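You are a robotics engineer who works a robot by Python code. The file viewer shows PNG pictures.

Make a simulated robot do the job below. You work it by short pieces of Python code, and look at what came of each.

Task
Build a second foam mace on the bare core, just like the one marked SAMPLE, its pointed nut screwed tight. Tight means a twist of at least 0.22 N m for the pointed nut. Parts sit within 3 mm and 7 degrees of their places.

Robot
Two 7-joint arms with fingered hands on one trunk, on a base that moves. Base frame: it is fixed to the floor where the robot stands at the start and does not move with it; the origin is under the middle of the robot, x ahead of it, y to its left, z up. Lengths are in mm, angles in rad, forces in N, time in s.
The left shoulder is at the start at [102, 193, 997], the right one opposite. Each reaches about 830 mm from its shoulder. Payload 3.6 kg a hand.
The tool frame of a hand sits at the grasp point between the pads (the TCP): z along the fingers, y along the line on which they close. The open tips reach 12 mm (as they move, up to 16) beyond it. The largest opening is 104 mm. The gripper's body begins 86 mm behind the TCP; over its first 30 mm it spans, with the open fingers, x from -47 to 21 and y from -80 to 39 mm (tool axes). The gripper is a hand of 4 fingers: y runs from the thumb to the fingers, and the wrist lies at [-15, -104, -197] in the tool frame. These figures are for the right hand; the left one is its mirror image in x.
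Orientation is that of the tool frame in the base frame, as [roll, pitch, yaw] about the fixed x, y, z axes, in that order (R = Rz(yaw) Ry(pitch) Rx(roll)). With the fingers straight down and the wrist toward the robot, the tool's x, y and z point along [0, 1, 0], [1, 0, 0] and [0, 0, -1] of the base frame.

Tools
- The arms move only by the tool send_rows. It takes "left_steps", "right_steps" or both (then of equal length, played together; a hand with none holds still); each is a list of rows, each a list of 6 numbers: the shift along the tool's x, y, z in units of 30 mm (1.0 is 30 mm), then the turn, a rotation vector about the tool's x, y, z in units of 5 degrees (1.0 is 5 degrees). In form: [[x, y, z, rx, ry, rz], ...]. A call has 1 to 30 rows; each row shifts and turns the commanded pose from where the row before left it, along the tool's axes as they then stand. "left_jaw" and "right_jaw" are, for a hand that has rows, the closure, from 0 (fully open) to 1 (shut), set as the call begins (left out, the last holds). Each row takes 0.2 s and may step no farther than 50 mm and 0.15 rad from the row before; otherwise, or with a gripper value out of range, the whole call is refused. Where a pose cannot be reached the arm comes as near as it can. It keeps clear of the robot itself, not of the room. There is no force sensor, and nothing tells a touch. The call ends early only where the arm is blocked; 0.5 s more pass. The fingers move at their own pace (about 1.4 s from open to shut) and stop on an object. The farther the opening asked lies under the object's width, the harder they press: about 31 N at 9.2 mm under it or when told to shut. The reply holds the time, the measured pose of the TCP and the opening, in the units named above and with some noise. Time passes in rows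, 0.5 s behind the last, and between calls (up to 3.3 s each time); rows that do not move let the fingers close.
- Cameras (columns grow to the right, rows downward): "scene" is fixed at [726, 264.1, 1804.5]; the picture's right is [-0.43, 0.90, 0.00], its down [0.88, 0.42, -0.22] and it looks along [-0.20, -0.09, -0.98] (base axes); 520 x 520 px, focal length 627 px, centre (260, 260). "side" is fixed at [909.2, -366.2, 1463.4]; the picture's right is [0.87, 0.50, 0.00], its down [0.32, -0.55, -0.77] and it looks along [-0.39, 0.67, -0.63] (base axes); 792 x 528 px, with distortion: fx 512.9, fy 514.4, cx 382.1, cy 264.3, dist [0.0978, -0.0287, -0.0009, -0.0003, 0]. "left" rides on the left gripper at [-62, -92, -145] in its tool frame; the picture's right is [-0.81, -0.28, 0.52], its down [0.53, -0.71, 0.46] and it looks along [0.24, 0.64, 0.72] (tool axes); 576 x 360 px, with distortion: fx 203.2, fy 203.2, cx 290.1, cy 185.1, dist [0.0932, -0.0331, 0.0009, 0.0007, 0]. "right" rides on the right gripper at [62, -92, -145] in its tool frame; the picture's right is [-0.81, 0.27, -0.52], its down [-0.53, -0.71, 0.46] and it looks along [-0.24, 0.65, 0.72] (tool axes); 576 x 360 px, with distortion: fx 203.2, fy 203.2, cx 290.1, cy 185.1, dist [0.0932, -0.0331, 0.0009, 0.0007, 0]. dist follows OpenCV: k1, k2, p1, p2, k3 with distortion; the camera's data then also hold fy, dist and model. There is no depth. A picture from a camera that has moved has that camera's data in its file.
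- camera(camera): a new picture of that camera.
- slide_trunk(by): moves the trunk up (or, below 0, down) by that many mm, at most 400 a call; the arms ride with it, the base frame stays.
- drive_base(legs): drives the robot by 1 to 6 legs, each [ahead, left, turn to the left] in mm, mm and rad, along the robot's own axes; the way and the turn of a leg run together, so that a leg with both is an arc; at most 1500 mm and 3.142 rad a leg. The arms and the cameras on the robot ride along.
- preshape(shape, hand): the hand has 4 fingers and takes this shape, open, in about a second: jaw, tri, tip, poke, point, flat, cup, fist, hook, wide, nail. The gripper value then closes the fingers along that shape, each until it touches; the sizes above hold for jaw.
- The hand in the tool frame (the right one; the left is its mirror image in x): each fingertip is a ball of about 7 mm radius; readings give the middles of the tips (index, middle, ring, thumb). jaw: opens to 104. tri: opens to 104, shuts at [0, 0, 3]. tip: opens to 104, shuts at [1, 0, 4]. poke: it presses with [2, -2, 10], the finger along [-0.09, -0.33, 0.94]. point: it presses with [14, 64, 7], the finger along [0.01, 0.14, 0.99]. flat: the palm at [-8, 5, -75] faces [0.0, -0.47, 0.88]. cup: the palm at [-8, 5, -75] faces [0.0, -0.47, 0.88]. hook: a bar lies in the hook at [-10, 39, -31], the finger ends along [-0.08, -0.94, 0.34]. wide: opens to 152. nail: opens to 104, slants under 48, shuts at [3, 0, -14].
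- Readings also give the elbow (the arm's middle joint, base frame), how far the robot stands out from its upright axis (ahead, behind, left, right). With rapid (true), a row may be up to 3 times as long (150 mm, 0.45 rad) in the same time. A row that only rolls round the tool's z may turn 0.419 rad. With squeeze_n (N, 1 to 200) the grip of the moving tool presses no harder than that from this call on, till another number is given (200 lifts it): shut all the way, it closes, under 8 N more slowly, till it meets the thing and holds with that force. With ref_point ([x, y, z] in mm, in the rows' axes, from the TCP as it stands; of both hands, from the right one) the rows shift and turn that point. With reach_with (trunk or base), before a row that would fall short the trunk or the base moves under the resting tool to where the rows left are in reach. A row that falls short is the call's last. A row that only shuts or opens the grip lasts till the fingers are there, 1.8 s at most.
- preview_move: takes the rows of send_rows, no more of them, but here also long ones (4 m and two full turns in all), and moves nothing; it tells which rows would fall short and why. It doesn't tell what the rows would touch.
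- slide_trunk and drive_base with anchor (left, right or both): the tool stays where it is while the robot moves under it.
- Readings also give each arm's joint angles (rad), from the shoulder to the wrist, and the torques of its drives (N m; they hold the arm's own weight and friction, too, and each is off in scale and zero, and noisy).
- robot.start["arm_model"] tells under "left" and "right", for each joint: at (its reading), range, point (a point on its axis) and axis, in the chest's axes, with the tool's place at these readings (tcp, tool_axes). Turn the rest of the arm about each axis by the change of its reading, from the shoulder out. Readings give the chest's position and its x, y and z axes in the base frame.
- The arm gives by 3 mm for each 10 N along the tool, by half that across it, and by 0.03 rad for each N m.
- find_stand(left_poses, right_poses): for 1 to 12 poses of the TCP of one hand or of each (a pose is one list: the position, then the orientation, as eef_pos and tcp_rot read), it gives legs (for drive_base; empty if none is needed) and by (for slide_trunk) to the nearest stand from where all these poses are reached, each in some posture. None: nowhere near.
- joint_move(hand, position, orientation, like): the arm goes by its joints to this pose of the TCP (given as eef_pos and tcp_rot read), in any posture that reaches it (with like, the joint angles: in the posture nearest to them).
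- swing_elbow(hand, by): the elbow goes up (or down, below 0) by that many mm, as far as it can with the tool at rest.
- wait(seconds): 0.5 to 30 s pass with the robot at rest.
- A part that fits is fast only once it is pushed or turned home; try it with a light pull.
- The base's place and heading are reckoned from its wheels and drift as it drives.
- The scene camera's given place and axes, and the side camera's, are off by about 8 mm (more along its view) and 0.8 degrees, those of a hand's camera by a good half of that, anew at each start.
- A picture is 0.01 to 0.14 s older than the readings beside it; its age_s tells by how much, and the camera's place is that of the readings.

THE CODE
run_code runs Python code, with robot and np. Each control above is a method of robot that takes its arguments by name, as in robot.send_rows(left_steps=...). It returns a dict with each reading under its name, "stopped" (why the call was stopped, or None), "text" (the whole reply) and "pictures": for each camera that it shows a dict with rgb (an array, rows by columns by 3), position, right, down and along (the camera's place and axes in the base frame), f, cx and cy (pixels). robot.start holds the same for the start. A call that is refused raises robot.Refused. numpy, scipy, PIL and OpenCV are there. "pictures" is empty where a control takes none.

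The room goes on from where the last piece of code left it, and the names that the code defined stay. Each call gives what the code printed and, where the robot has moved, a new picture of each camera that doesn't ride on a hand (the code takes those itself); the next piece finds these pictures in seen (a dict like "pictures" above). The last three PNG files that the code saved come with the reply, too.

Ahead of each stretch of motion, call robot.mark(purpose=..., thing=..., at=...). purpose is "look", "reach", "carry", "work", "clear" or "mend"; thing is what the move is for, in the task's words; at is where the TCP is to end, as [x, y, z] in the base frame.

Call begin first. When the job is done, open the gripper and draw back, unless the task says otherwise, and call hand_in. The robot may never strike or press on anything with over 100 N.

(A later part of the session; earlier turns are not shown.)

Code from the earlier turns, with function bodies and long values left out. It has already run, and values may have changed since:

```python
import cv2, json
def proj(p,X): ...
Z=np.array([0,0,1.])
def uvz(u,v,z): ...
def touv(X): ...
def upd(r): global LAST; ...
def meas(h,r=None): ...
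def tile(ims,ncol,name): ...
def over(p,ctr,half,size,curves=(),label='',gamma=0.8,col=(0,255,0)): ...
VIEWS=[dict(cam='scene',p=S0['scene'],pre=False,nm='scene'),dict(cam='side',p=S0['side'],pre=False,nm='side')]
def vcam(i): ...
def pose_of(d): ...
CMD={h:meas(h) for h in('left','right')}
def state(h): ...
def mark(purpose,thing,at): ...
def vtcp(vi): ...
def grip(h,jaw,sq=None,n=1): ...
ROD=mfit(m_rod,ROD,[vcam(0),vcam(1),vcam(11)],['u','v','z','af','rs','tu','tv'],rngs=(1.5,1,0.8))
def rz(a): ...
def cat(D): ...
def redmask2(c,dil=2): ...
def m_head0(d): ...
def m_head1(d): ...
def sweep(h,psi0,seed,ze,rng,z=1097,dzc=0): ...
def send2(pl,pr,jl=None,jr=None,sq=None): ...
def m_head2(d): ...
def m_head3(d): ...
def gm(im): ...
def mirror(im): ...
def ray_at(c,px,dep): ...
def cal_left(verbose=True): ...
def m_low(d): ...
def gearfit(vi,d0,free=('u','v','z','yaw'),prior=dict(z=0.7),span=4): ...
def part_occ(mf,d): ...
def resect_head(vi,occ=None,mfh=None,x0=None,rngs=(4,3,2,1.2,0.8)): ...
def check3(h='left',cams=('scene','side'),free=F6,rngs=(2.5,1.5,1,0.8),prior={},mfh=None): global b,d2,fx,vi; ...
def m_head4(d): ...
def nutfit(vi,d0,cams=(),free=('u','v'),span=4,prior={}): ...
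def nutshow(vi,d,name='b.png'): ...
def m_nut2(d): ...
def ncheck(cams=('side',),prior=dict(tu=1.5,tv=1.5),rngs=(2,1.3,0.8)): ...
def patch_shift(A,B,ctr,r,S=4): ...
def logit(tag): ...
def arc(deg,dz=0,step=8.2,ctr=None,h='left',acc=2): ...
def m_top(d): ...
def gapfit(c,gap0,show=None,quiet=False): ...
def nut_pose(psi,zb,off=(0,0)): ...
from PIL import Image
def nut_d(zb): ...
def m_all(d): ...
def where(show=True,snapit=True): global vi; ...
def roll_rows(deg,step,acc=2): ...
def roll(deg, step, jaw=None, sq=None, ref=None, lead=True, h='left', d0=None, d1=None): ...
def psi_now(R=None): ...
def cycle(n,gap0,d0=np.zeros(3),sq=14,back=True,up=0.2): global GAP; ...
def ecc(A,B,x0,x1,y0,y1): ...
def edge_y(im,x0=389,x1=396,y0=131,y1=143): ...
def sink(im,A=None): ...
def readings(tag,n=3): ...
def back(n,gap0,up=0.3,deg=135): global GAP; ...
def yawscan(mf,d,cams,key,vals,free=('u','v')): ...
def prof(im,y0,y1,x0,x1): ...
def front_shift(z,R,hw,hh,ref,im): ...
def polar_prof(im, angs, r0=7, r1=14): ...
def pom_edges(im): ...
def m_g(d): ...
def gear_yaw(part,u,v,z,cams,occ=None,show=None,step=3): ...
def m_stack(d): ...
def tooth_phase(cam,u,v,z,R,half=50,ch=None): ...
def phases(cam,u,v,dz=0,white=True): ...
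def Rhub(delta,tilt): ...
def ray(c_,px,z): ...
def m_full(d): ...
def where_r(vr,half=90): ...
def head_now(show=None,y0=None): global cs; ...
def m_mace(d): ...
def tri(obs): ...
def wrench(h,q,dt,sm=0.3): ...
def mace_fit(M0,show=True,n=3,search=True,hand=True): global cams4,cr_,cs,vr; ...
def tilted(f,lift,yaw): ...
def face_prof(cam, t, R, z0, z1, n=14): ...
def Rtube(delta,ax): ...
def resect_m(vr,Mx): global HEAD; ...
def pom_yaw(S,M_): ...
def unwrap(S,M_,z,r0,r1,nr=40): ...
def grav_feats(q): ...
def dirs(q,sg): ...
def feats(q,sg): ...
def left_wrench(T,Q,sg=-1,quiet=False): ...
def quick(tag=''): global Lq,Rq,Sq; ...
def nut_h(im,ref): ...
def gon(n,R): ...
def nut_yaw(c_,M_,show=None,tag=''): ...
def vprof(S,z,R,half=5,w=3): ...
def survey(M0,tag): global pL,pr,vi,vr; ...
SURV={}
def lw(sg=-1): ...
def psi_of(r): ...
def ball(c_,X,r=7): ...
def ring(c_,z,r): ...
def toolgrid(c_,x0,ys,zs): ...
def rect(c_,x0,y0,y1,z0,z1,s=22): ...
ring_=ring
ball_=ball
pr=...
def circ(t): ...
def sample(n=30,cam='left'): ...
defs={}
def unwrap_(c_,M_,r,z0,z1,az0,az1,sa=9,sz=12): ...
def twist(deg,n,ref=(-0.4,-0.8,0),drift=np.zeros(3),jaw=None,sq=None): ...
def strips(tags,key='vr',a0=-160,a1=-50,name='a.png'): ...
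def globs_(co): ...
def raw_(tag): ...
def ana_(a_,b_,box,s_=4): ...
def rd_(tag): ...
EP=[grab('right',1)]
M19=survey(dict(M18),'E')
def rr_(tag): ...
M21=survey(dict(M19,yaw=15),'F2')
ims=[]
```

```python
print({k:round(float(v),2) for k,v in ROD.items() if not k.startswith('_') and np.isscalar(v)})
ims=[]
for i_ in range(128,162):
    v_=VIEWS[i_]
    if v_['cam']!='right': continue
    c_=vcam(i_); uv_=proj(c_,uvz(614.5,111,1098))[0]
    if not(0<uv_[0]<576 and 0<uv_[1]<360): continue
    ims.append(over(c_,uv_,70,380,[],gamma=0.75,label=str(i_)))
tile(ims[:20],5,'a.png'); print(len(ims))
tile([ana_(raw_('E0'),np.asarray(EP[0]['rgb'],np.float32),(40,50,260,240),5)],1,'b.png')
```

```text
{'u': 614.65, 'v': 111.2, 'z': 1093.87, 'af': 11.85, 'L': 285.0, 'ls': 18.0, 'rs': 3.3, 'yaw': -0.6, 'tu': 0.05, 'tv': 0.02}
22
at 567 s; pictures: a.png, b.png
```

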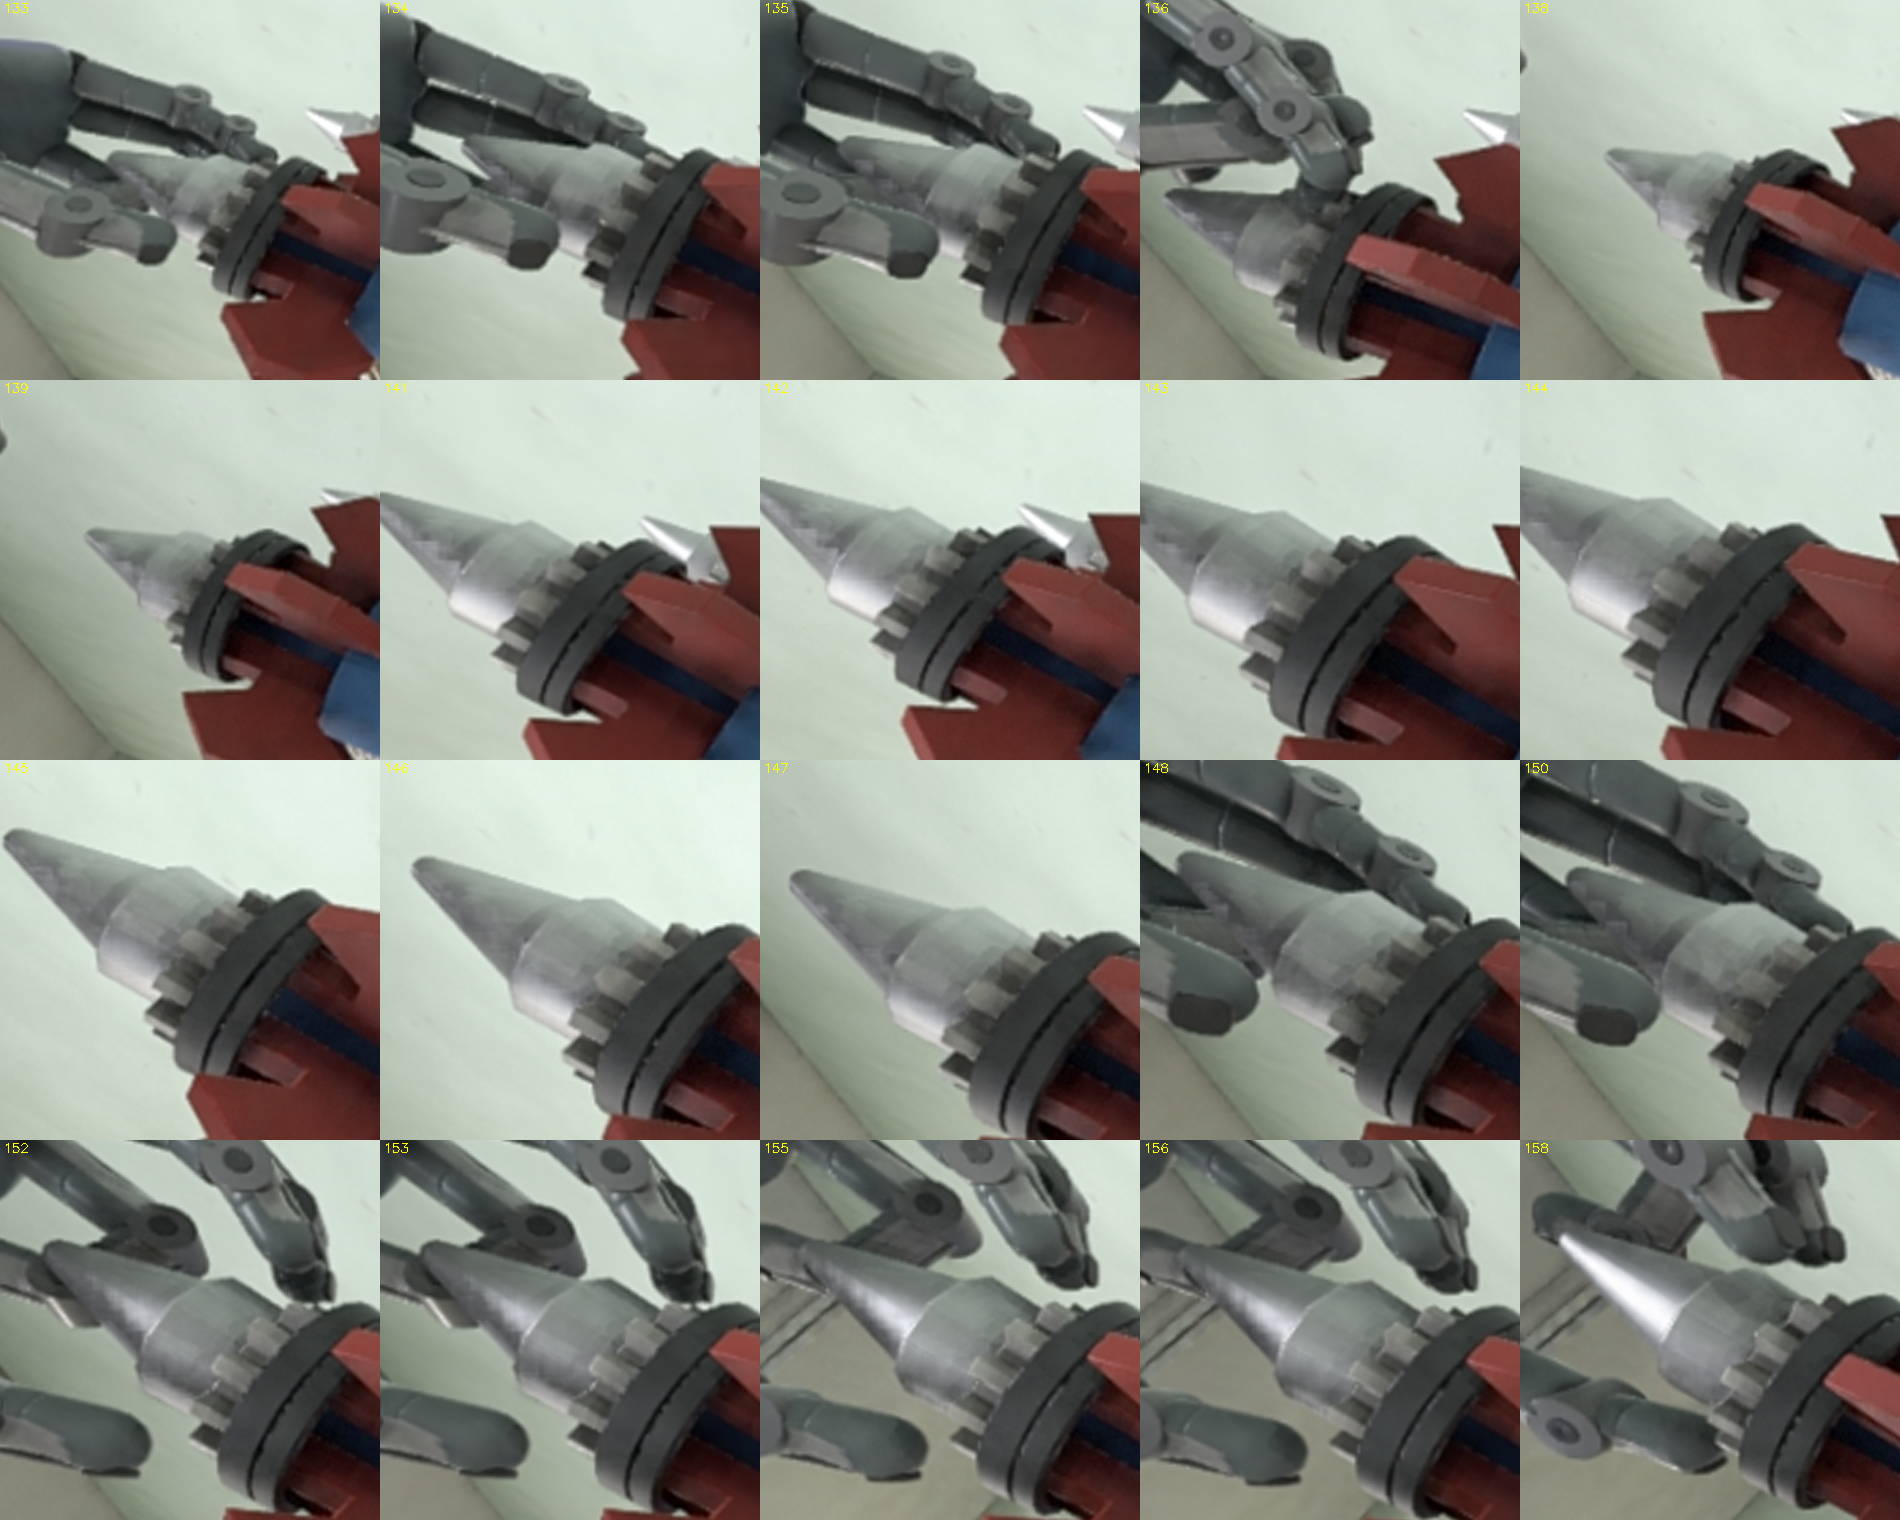

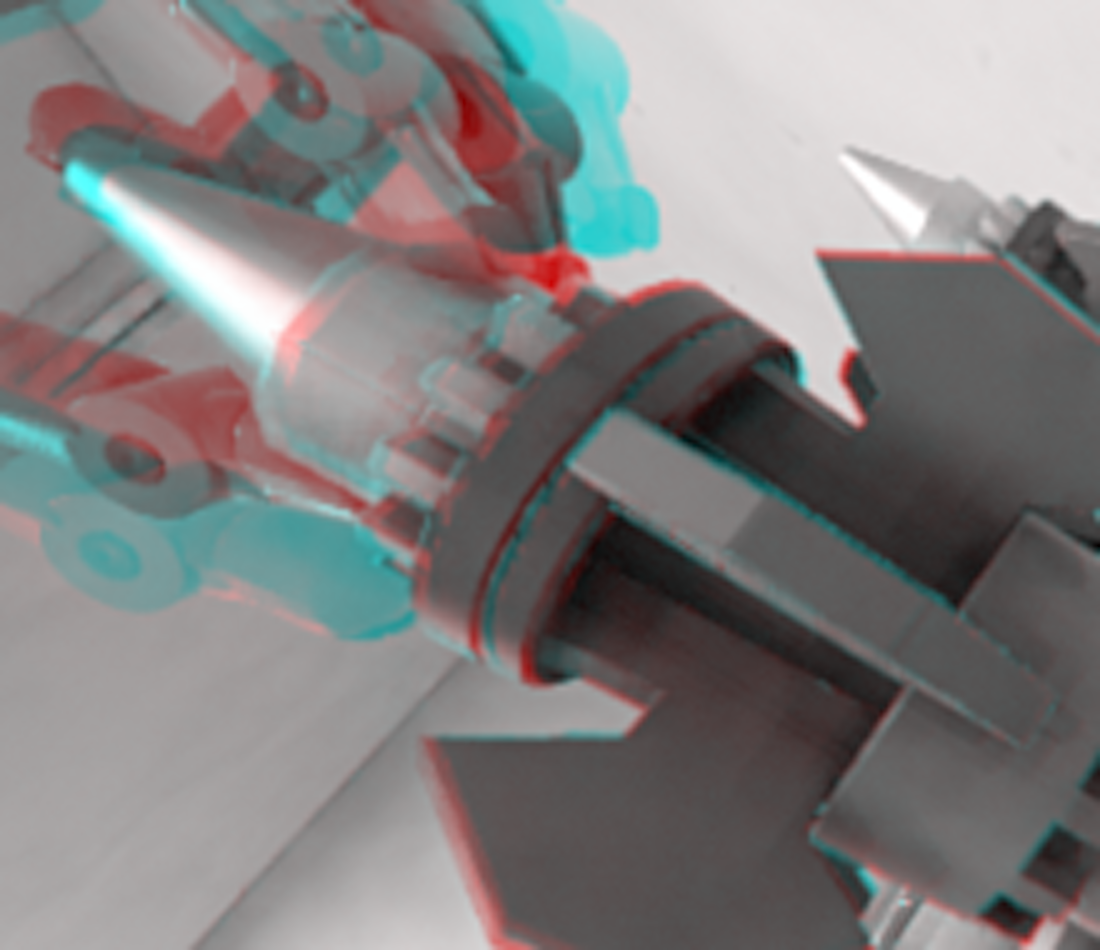

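```python
def unw2_(c_,ctr,r,z0,z1,a0,a1,sa=8,sz=22):
    aa,zz=np.meshgrid(np.arange(a0,a1,1/sa),np.arange(z1,z0,-1/sz))
    P=np.c_[ctr[0]+r*np.cos(np.radians(aa.ravel())),ctr[1]+r*np.sin(np.radians(aa.ravel())),zz.ravel()]; P=np.outer(P[:,0],uvz(1,0,0))+np.outer(P[:,1],uvz(0,1,0))+np.outer(P[:,2],Z)
    uv=proj(c_,P).astype(np.float32)
    return cv2.remap(np.asarray(c_['rgb'],np.float32),uv[:,0].reshape(aa.shape),uv[:,1].reshape(aa.shape),cv2.INTER_CUBIC)
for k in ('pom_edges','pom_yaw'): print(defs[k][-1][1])
ims=[]
for tag in ['lead','rest','C3','D','E','F2']:
    S=SURV[tag]; c_=vcam(S['vr']); im=unw2_(c_,(614.8,111.2),17.5,782,808,-150,-75); g=im.mean(2); im=(255*np.clip((g-12)/55,0,1)**0.8).astype(np.uint8)[...,None].repeat(3,2).copy()
    for a_ in (-150,-120,-90): cv2.line(im,((a_+150)*8,0),((a_+150)*8,25),(255,255,0),1)
    cv2.putText(im,'%s hub %.1f'%(tag,S['M']['yaw']),(5,50),cv2.FONT_HERSHEY_SIMPLEX,0.7,(255,0,0),2); ims.append(im)
tile(ims,3,'a.png')
```

```text
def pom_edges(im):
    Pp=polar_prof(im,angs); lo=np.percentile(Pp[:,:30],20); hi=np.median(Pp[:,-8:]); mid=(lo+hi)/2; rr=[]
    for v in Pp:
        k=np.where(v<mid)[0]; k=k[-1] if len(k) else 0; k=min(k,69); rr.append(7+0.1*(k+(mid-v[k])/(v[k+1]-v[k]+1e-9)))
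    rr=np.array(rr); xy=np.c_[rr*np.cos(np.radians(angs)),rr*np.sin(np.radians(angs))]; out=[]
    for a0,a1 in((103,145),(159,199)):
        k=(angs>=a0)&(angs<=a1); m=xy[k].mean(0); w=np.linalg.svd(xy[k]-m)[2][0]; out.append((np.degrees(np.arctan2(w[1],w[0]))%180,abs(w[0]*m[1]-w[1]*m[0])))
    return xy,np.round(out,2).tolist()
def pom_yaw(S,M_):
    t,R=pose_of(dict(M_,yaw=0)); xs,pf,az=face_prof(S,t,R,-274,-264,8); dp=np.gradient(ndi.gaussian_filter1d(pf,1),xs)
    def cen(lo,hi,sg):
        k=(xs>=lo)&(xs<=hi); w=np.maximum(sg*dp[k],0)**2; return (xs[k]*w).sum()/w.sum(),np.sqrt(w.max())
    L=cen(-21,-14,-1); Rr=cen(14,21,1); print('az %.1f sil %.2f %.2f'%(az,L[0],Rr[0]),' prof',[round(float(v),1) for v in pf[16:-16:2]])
at 567 s; pictures: a.png
```

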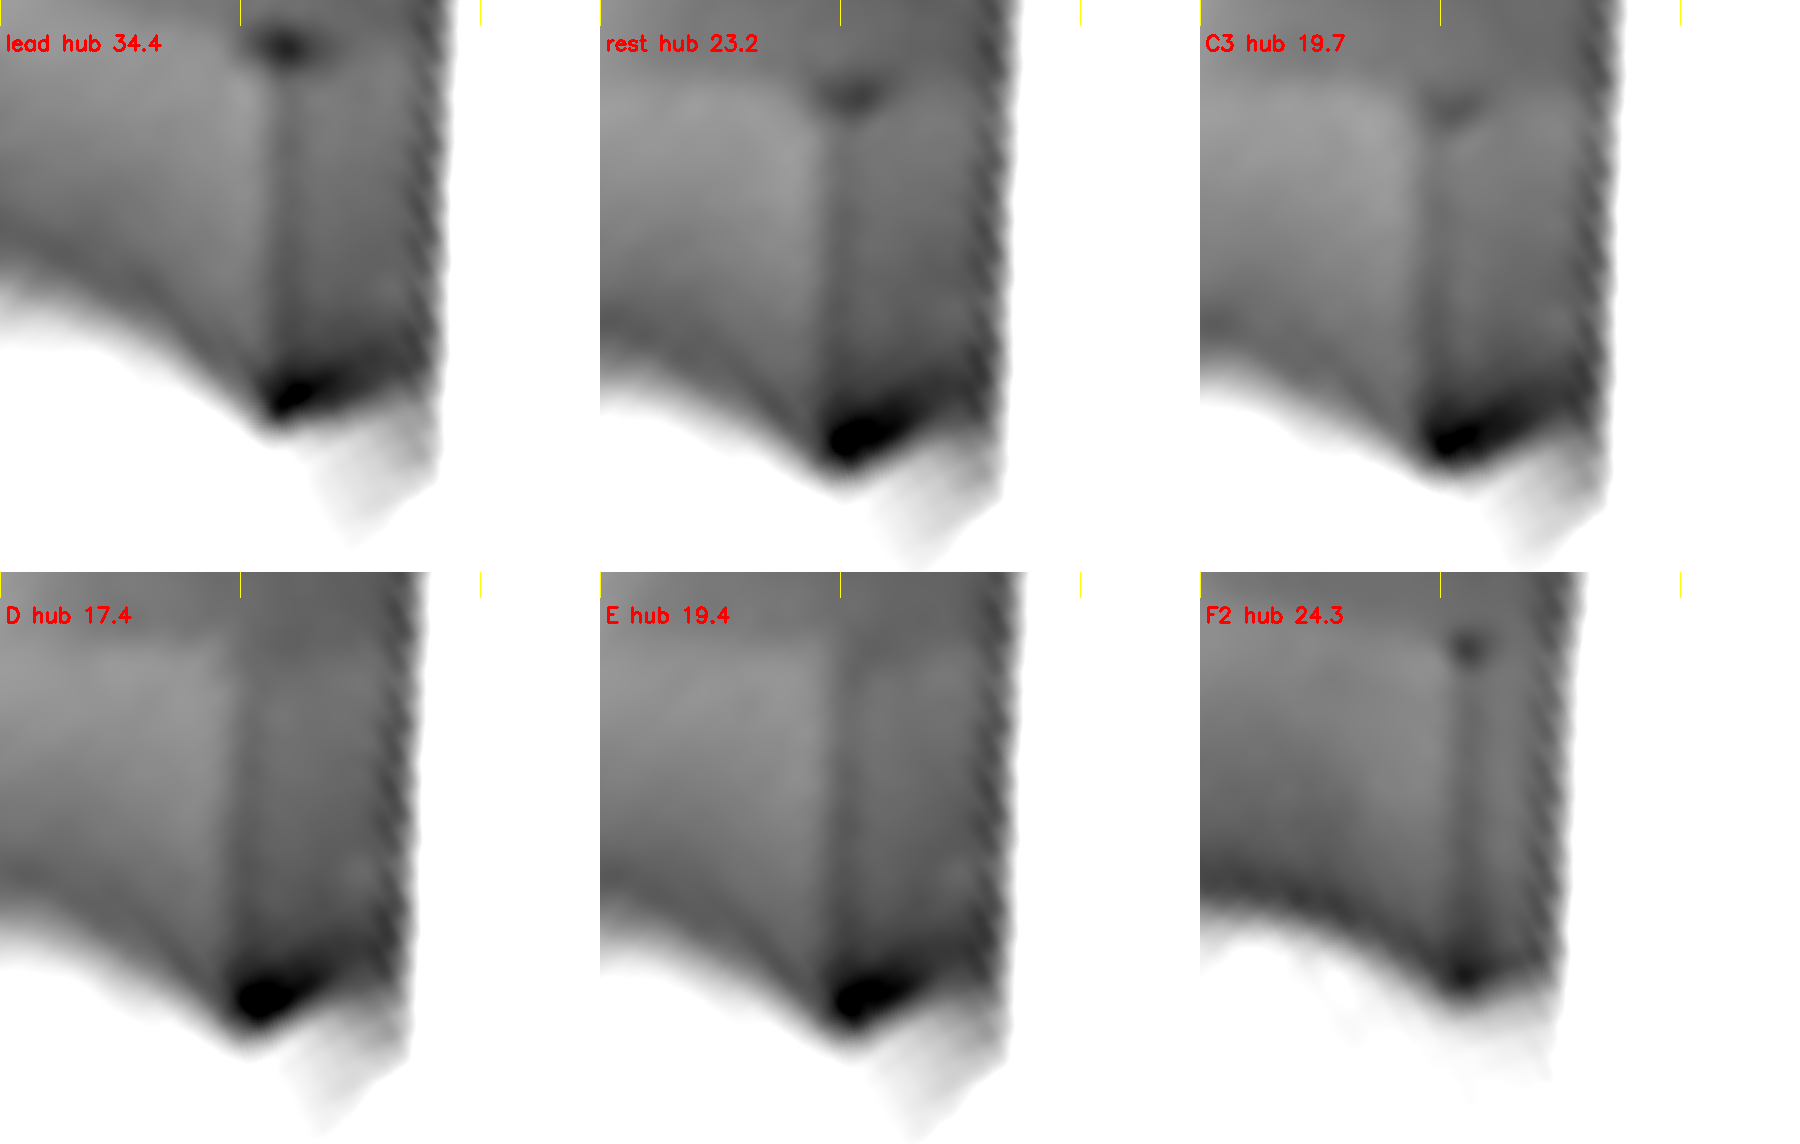

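```python
p,R=CMD['left']; print(touv(p),psi_now())
want=uvz(618.3,114.6,1094.0); mark('reach','pointed nut',want)
dg=30-psi_now(); c_now=p+R@np.array([-0.4,-0.8,0]); R2=rz(dg)@R; d=want-(c_now-R2@np.array([-0.4,-0.8,0]))
roll(dg,14,ref=[-0.4,-0.8,0],lead=False,d0=d)
M22=survey(dict(M21),'G0'); strips(['F2','G0'],a0=-175,a1=-65,name='b.png'); w=lw(1)
```

```text
[ 619.42   112.555 1093.1  ] -36.99999999999999
left t=568.7 uvz [ 617.9  114.6 1095.3] err [-0.4 -0.   1.3] [-0.47  0.23  0.11] open 47.7 tips [-9.2, 30.9, 4.1] [-0.2, -31.6, 3.3] 
   q [ 2.62  0.48 -1.79  2.2   1.48 -1.65  2.11] elbow [ 483.  359. 1351.] chest z 1200.2
   tq [11.05, 0.54, 5.73, -1.24, -0.69, -0.38, 0.01]
[445, 572, 583, 582, 399]
u=614.80(0.03) v=110.19(0.03) z=1062.29(0.02) tu=0.32(0.03) tv=-0.55(0.02) yaw=24.60(0.04) n [564, 716, 423] cost 0.95
pommel top [617.3 111.7 801.1]
right tips r,z [(np.float64(28.9), np.float64(-112.0)), (np.float64(29.1), np.float64(-111.2))]
orange 4.7 (0.00) green 10.4 (0.11) white -7.8 (0.27)
resect [-0.44  0.49 -0.26  1.27 -0.12 -1.65] score 216 of 415
true tcp [616.52 109.94 949.71] cmd [615.94 108.   951.29] meas [616.67 108.25 950.4 ] dR true-cmd [ 0.03 -0.04 -0.12]
G0 corner at 15.1 (amp 0.005) best 20 [0.65, 0.66, 0.66, 0.65, 0.65, 0.66, 0.67, 0.67, 0.67, 0.67, 0.67, 0.67, 0.64, 0.64, 0.65] [ 2.5 -0.8  0.7 -0.4]
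resect [ 1.35  2.42  1.9  -0.3  -1.35 -2.96] score 191 of 383
true tcp [ 617.55  113.8  1091.35] cmd [ 618.3  114.6 1094. ] meas [ 617.88  114.57 1095.3 ] dR true-cmd [-0.35  0.07  0.39]
nut bottom [ 614.6  110.1 1080.5] in tool [-1.67 -4.36 10.88] by reading [-2.17 -4.95 14.85]
  tips [-9.2, 30.9, 4.1] [9.7, 31.0, 3.2] [-0.2, -31.6, 3.3] force tool [-0.1  0.6  0.9] Mz -0.081 +- 0.052 dt [ 0.13  0.07  0.31 -0.2   0.09 -0.03  0.05]
at 569 s; pictures: scene, side, a.png, b.png
```

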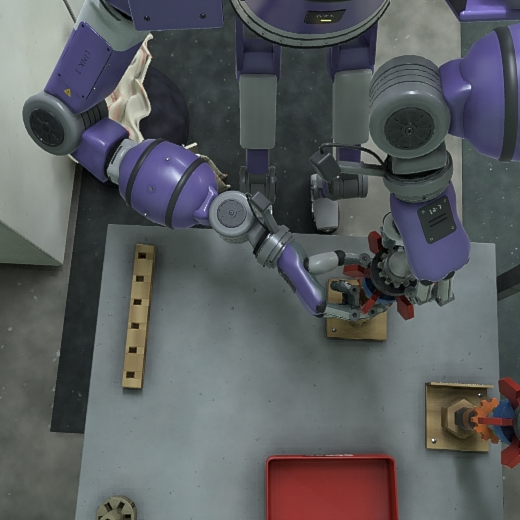

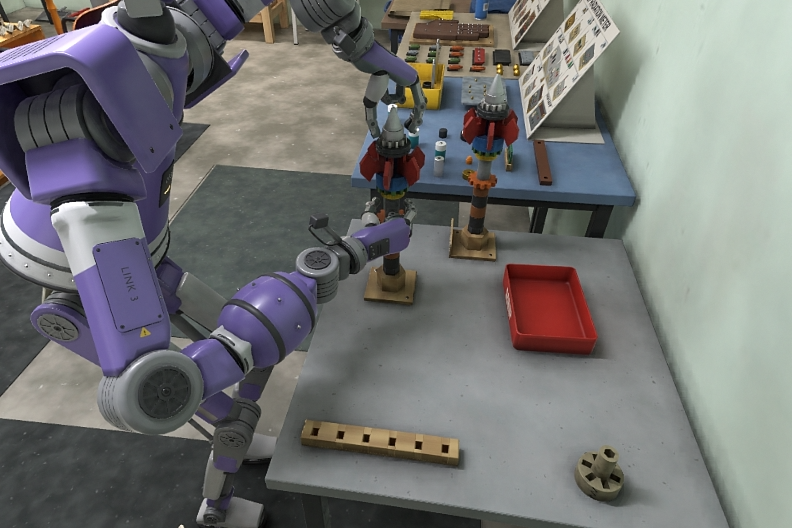

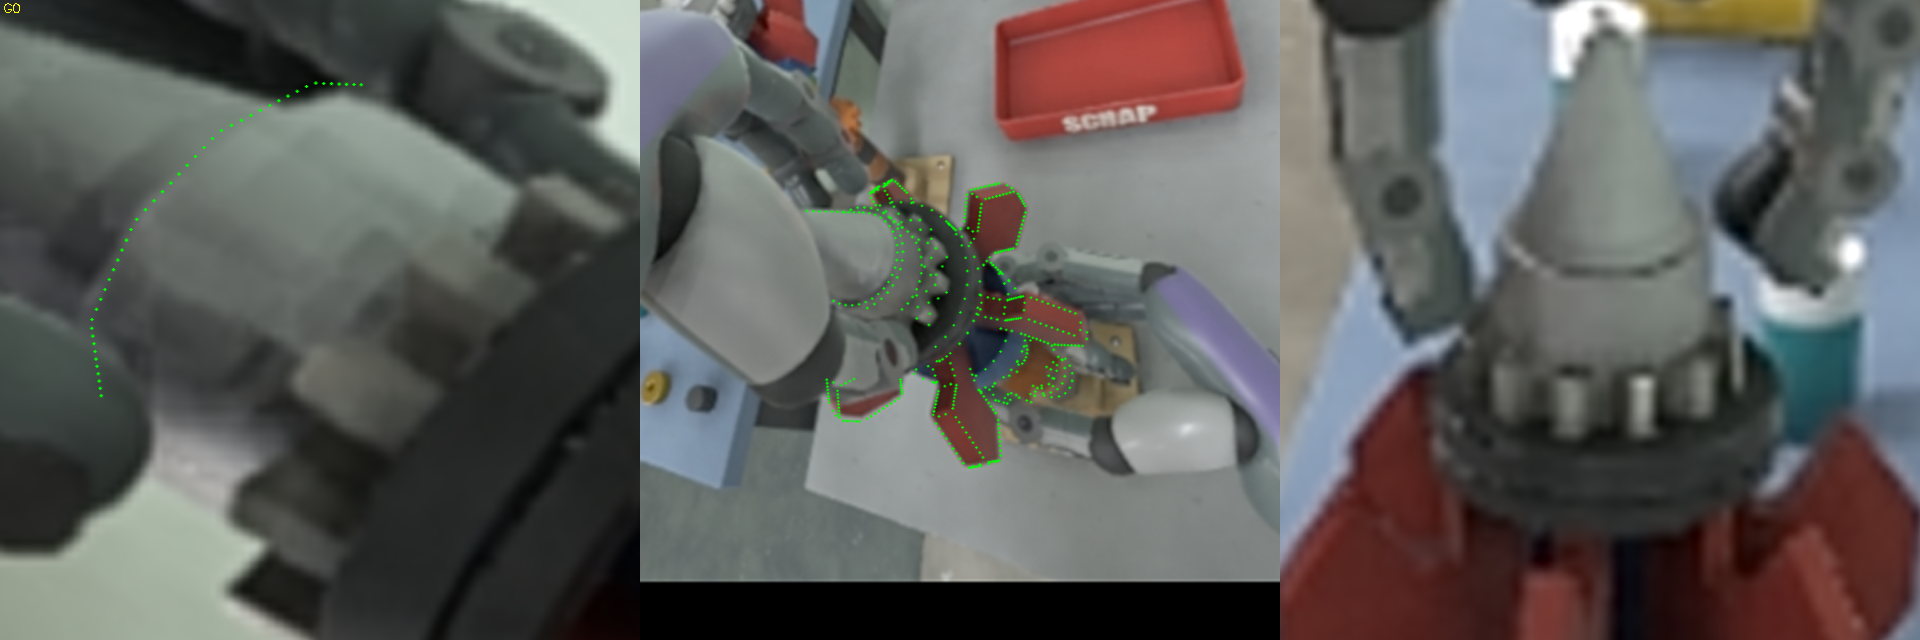

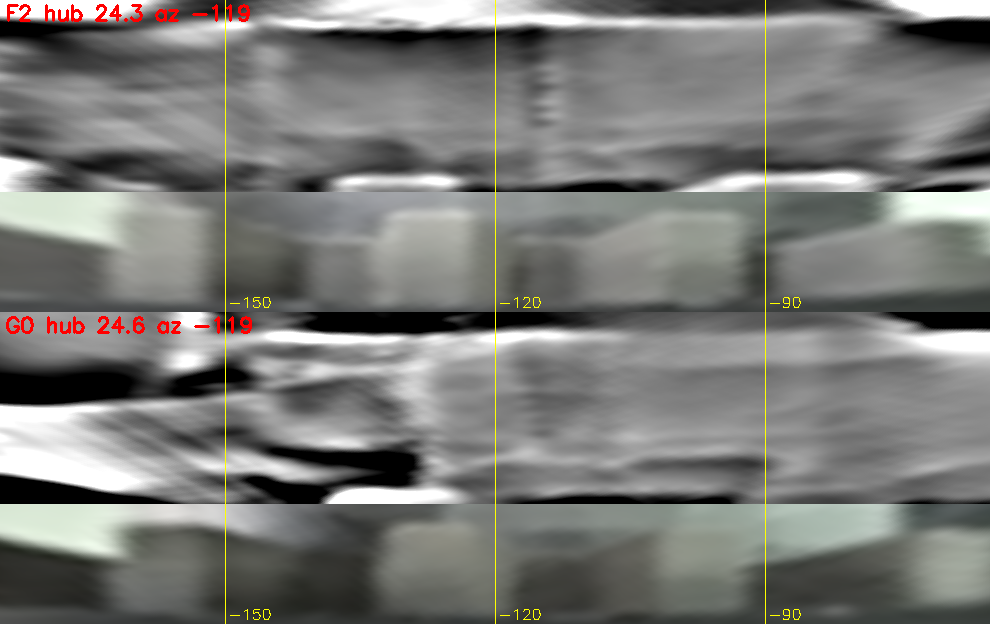

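```python
S=SURV['G0']; t_,R_=pose_of(S['M'])
tt,Rt=vtcp(S['vi']); pm,Rm=meas('left'); tp_=np.array(LAST['left_fingertips'])
Wc=tt+tp_@Rt.T; Wr=pm+tp_@Rm.T
print(np.array([touv(x) for x in Wc[[0,1,3]]]).round(1)); print(np.array([touv(x) for x in Wr[[0,1,3]]]).round(1))
ims=[]
for c_,half in ((S['side'],36),(vcam(S['vr']),70)):
    cur=[ball_(c_,Wc[k]) for k in (0,1,3)]+[ball_(c_,Wr[k]) for k in (0,1,3)]+[ring_(c_,33,17.2)]
    ims.append(over(c_,proj(c_,t_+R_[:,2]*30)[0],half,950,cur,gamma=0.7,col=[(0,255,0)]*3+[(255,0,255)]*3+[(255,255,0)]))
tile(ims,2,'a.png'); state('left'); print(LAST['time_s'])
```

```text
[[ 648.9  121.5 1087.2]
 [ 639.4  137.8 1088. ]
 [ 590.4   97.6 1088.2]]
[[ 649.2  122.1 1091. ]
 [ 639.8  138.5 1091.8]
 [ 590.6   98.5 1092.2]]
left t=568.7 uvz [ 617.9  114.6 1095.3] err [-0.4 -0.   1.3] [-0.47  0.23  0.11] open 47.7 tips [-9.2, 30.9, 4.1] [-0.2, -31.6, 3.3] 
   q [ 2.62  0.48 -1.79  2.2   1.48 -1.65  2.11] elbow [ 483.  359. 1351.] chest z 1200.2
568.7
at 569 s; pictures: a.png
```

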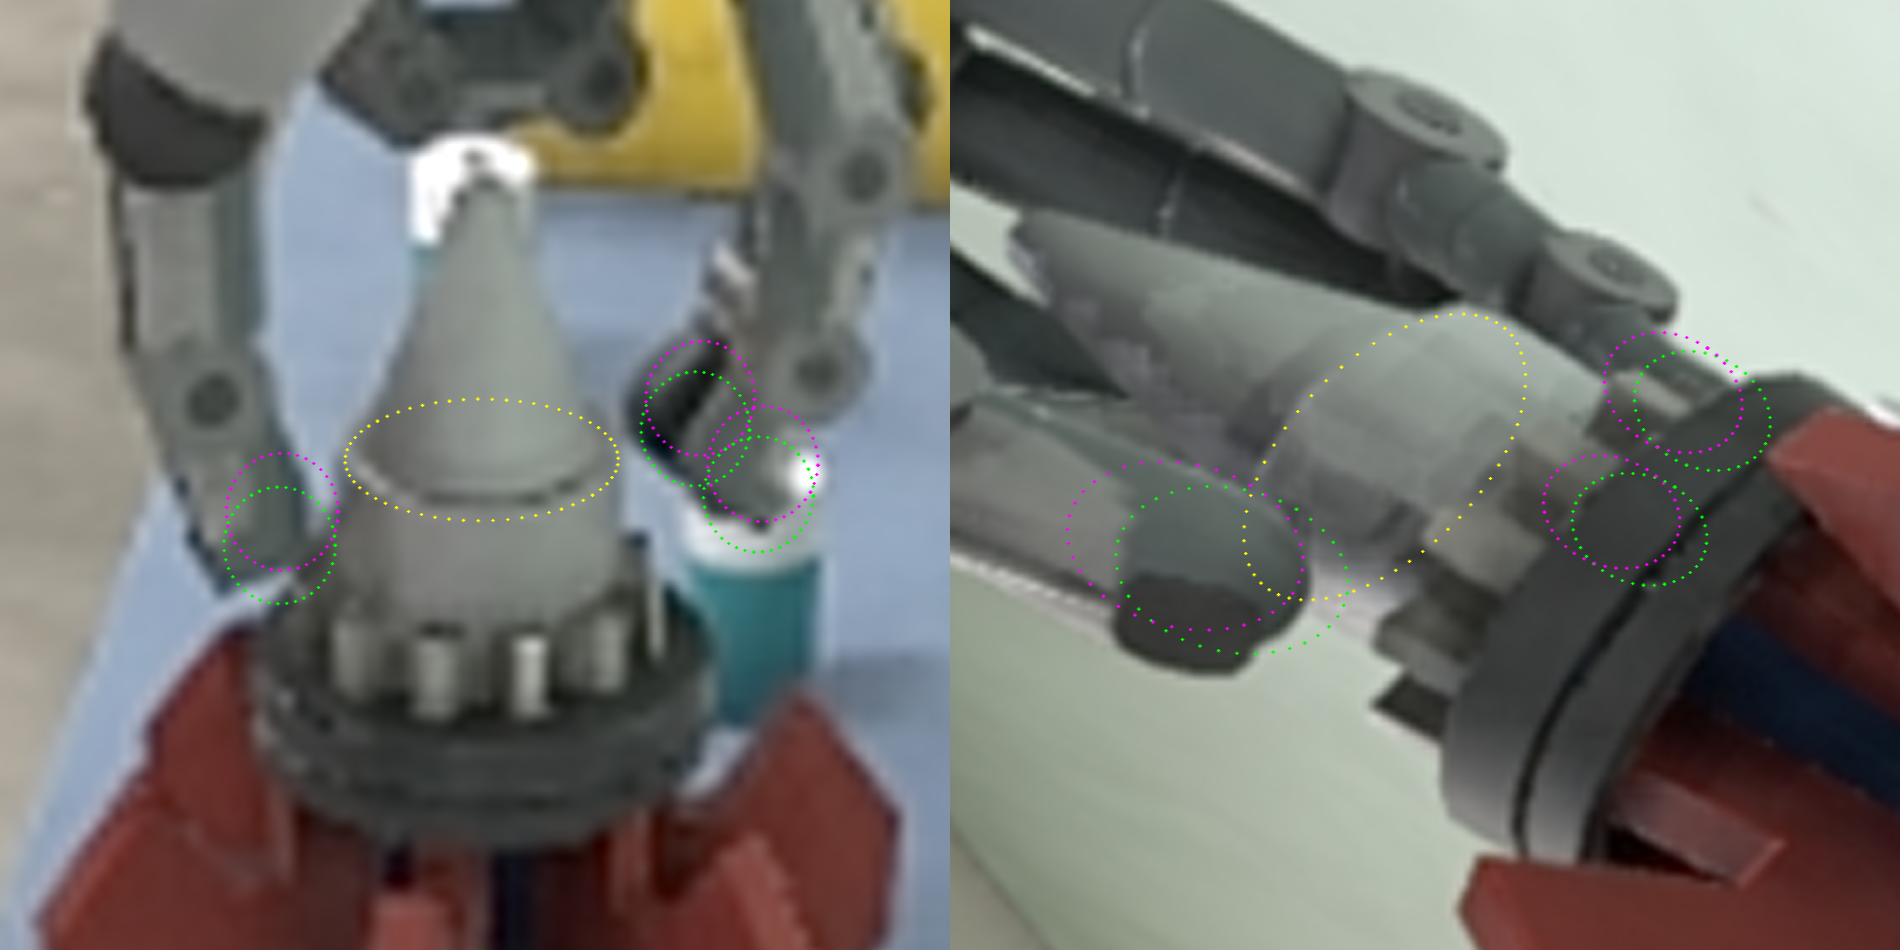

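```python
def stroke_(steps,jaw=None,sq=None,ref=(-0.6,-1.0,0)):
    ref=np.array(ref,float); p,R=CMD['left']; c=p+R@ref; rows_=[]
    for dg_,dd in steps:
        dd=np.array(dd,float); rows_.append([float(a) for a in R.T@dd/30]+[0.,0.,float(-dg_/5)]); c=c+dd; R=R@rz(-dg_)
    kw=dict(left_steps=rows_,ref_point=[float(x) for x in ref])
    if jaw is not None: kw['left_jaw']=float(jaw)
    if sq is not None: kw['squeeze_n']=sq
    r=upd(robot.send_rows(**kw)); CMD['left']=(c-R@ref,R); return r
p,R=CMD['left']; d0=R@np.array([-0.7,-2.5,1.5]); O3=np.zeros(3)
steps=[(0,d0),(0,O3),(-12,uvz(0.2,0,0)),(-23,uvz(0.6,0,-0.1)),(-23,uvz(0.6,-0.1,-0.15)),(-23,uvz(0.3,-0.1,-0.15)),(-23,uvz(0,-0.1,-0.15)),(-23,uvz(0,-0.1,-0.15))]
mark('work','pointed nut',uvz(619,112,1092))
rG=stroke_(steps,0.79,13); odd={k:rG[k] for k in rG if k not in robot.start and 'allow a turn' not in k}
rd_('spun'); print(rG['stopped'],odd,touv(CMD['left'][0]).round(1),psi_now())
grip('left',0.54); rd_('open')
```

```text
spun t 570.8 [ 622.   109.7 1092.7] lag 0.89 R 16.2 [-3.2  2. ] op 21.5 [-6.3, 17.9, 3.9] [8.7, 13.0, 0.8] [1.9, -13.4, 1.2]
force tool [11.5 -1.5 -0.1] Mz 0.262 +- 0.055 dt [-1.61 -1.96 -0.95  3.08  2.36 -1.57  0.28]
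None {} [ 618.1  110.3 1091.8] -96.99999999999996
left t=572.3 uvz [ 616.6  109.1 1092.6] err [-1.5 -1.2  0.8] [-0.6   0.07  0.43] open 48.3 tips [-8.9, 31.5, 3.7] [-0.1, -31.9, 1.7] 
   q [ 2.19  0.78 -1.46  1.85  2.16 -1.24 -0.7 ] elbow [ 472.  439. 1230.] chest z 1198.5
open t 572.3 [ 616.6  109.1 1092.6] lag 0.43 R 32.1 [-2.7  0.1] op 48.3 [-8.9, 31.5, 3.7] [9.0, 29.9, 2.2] [-0.1, -31.9, 1.7]
force tool [-0.5  0.8  0.4] Mz -0.048 +- 0.054 dt [ 0.34  0.51 -0.02 -0.23 -0.17 -0.01  0.01]
at 572 s; pictures: scene, side
```

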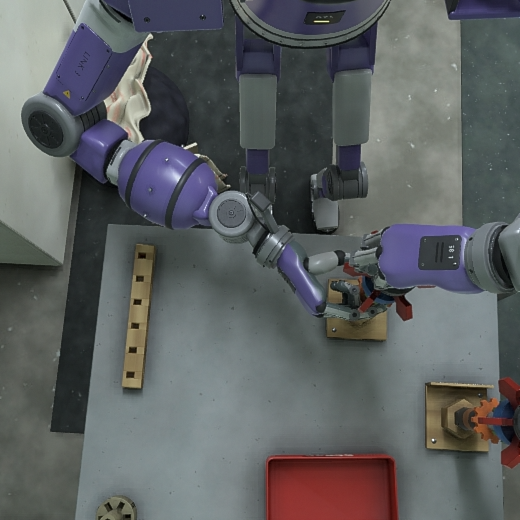

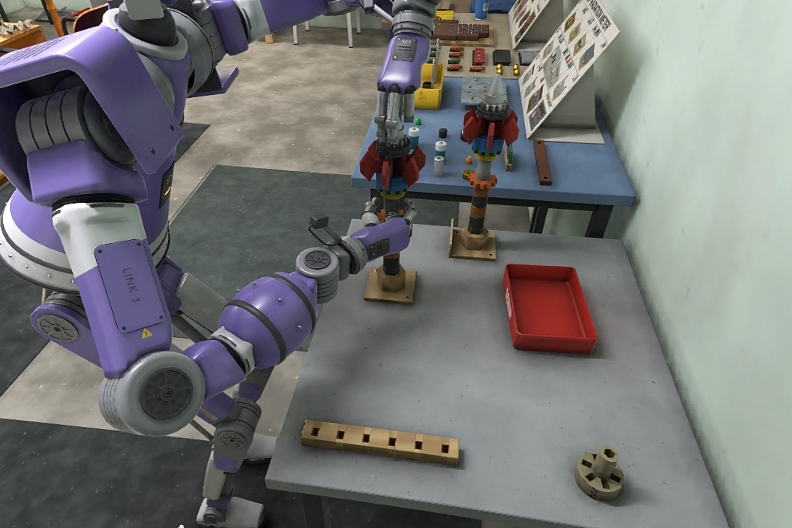

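```python
M23=survey(dict(M22,yaw=20),'G'); strips(['F2','G'],a0=-175,a1=-65,name='b.png')
ims=[]
for tag in ['F2','G']:
    S=SURV[tag]; c_=vcam(S['vi']); t,R=pose_of(dict(S['M'],yaw=0))
    xx,yy=np.meshgrid(np.arange(-30,30,0.1),np.arange(30,-30,-0.1)); P=t+np.c_[xx.ravel(),yy.ravel(),np.full(xx.size,32.8)]@R.T; uv=proj(c_,P).astype(np.float32)
    im=cv2.remap(np.asarray(c_['rgb'],np.float32),uv[:,0].reshape(xx.shape),uv[:,1].reshape(xx.shape),cv2.INTER_CUBIC); im=np.clip((im-50)*1.7,0,255).astype(np.uint8).copy()
    for a_ in range(0,360,30): cv2.line(im,(int(300+200*np.cos(np.radians(a_))),int(300-200*np.sin(np.radians(a_)))),(int(300+230*np.cos(np.radians(a_))),int(300-230*np.sin(np.radians(a_)))),(255,255,0),1)
    ims.append(im)
ims.append(cv2.resize(ana_(raw_('F2'),raw_('G'),(60,60,260,260),3),(600,600)))
tile(ims,3,'c.png')
```

```text
[420, 416, 550, 547, 437]
u=614.53(0.03) v=110.30(0.04) z=1062.47(0.03) tu=0.19(0.03) tv=-0.60(0.02) yaw=22.21(0.04) n [417, 708, 410] cost 0.96
pommel top [617.3 111.2 801.3]
right tips r,z [(np.float64(29.0), np.float64(-113.0)), (np.float64(29.1), np.float64(-112.2))]
orange 6.4 (0.00) green 8.4 (0.16) white 13.4 (0.14)
resect [-0.11  0.07 -1.34  0.36 -1.05 -2.11] score 196 of 396
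true tcp [616.   108.73 949.99] cmd [615.94 108.   951.29] meas [616.56 108.51 949.6 ] dR true-cmd [ 0.03 -0.06 -0.04]
G corner at 16.3 (amp 0.004) best 12 [0.62, 0.61, 0.61, 0.61, 0.62, 0.63, 0.63, 0.63, 0.63, 0.63, 0.63, 0.62, 0.62, 0.62, 0.62] [ 1.4 -0.9  0.5  0.3]
resect [ 1.78 -1.37  0.17  0.51 -1.96 -0.12] score 265 of 481
true tcp [ 614.84  107.32 1091.78] cmd [ 618.09  110.26 1091.8 ] meas [ 616.57  109.05 1092.6 ] dR true-cmd [-0.64  0.12  0.47]
nut bottom [ 614.3  110.2 1080.7] in tool [-0.83 -2.97 11.07] by reading [-2.35 -1.05 11.91]
at 572 s; pictures: a.png, b.png, c.png
```

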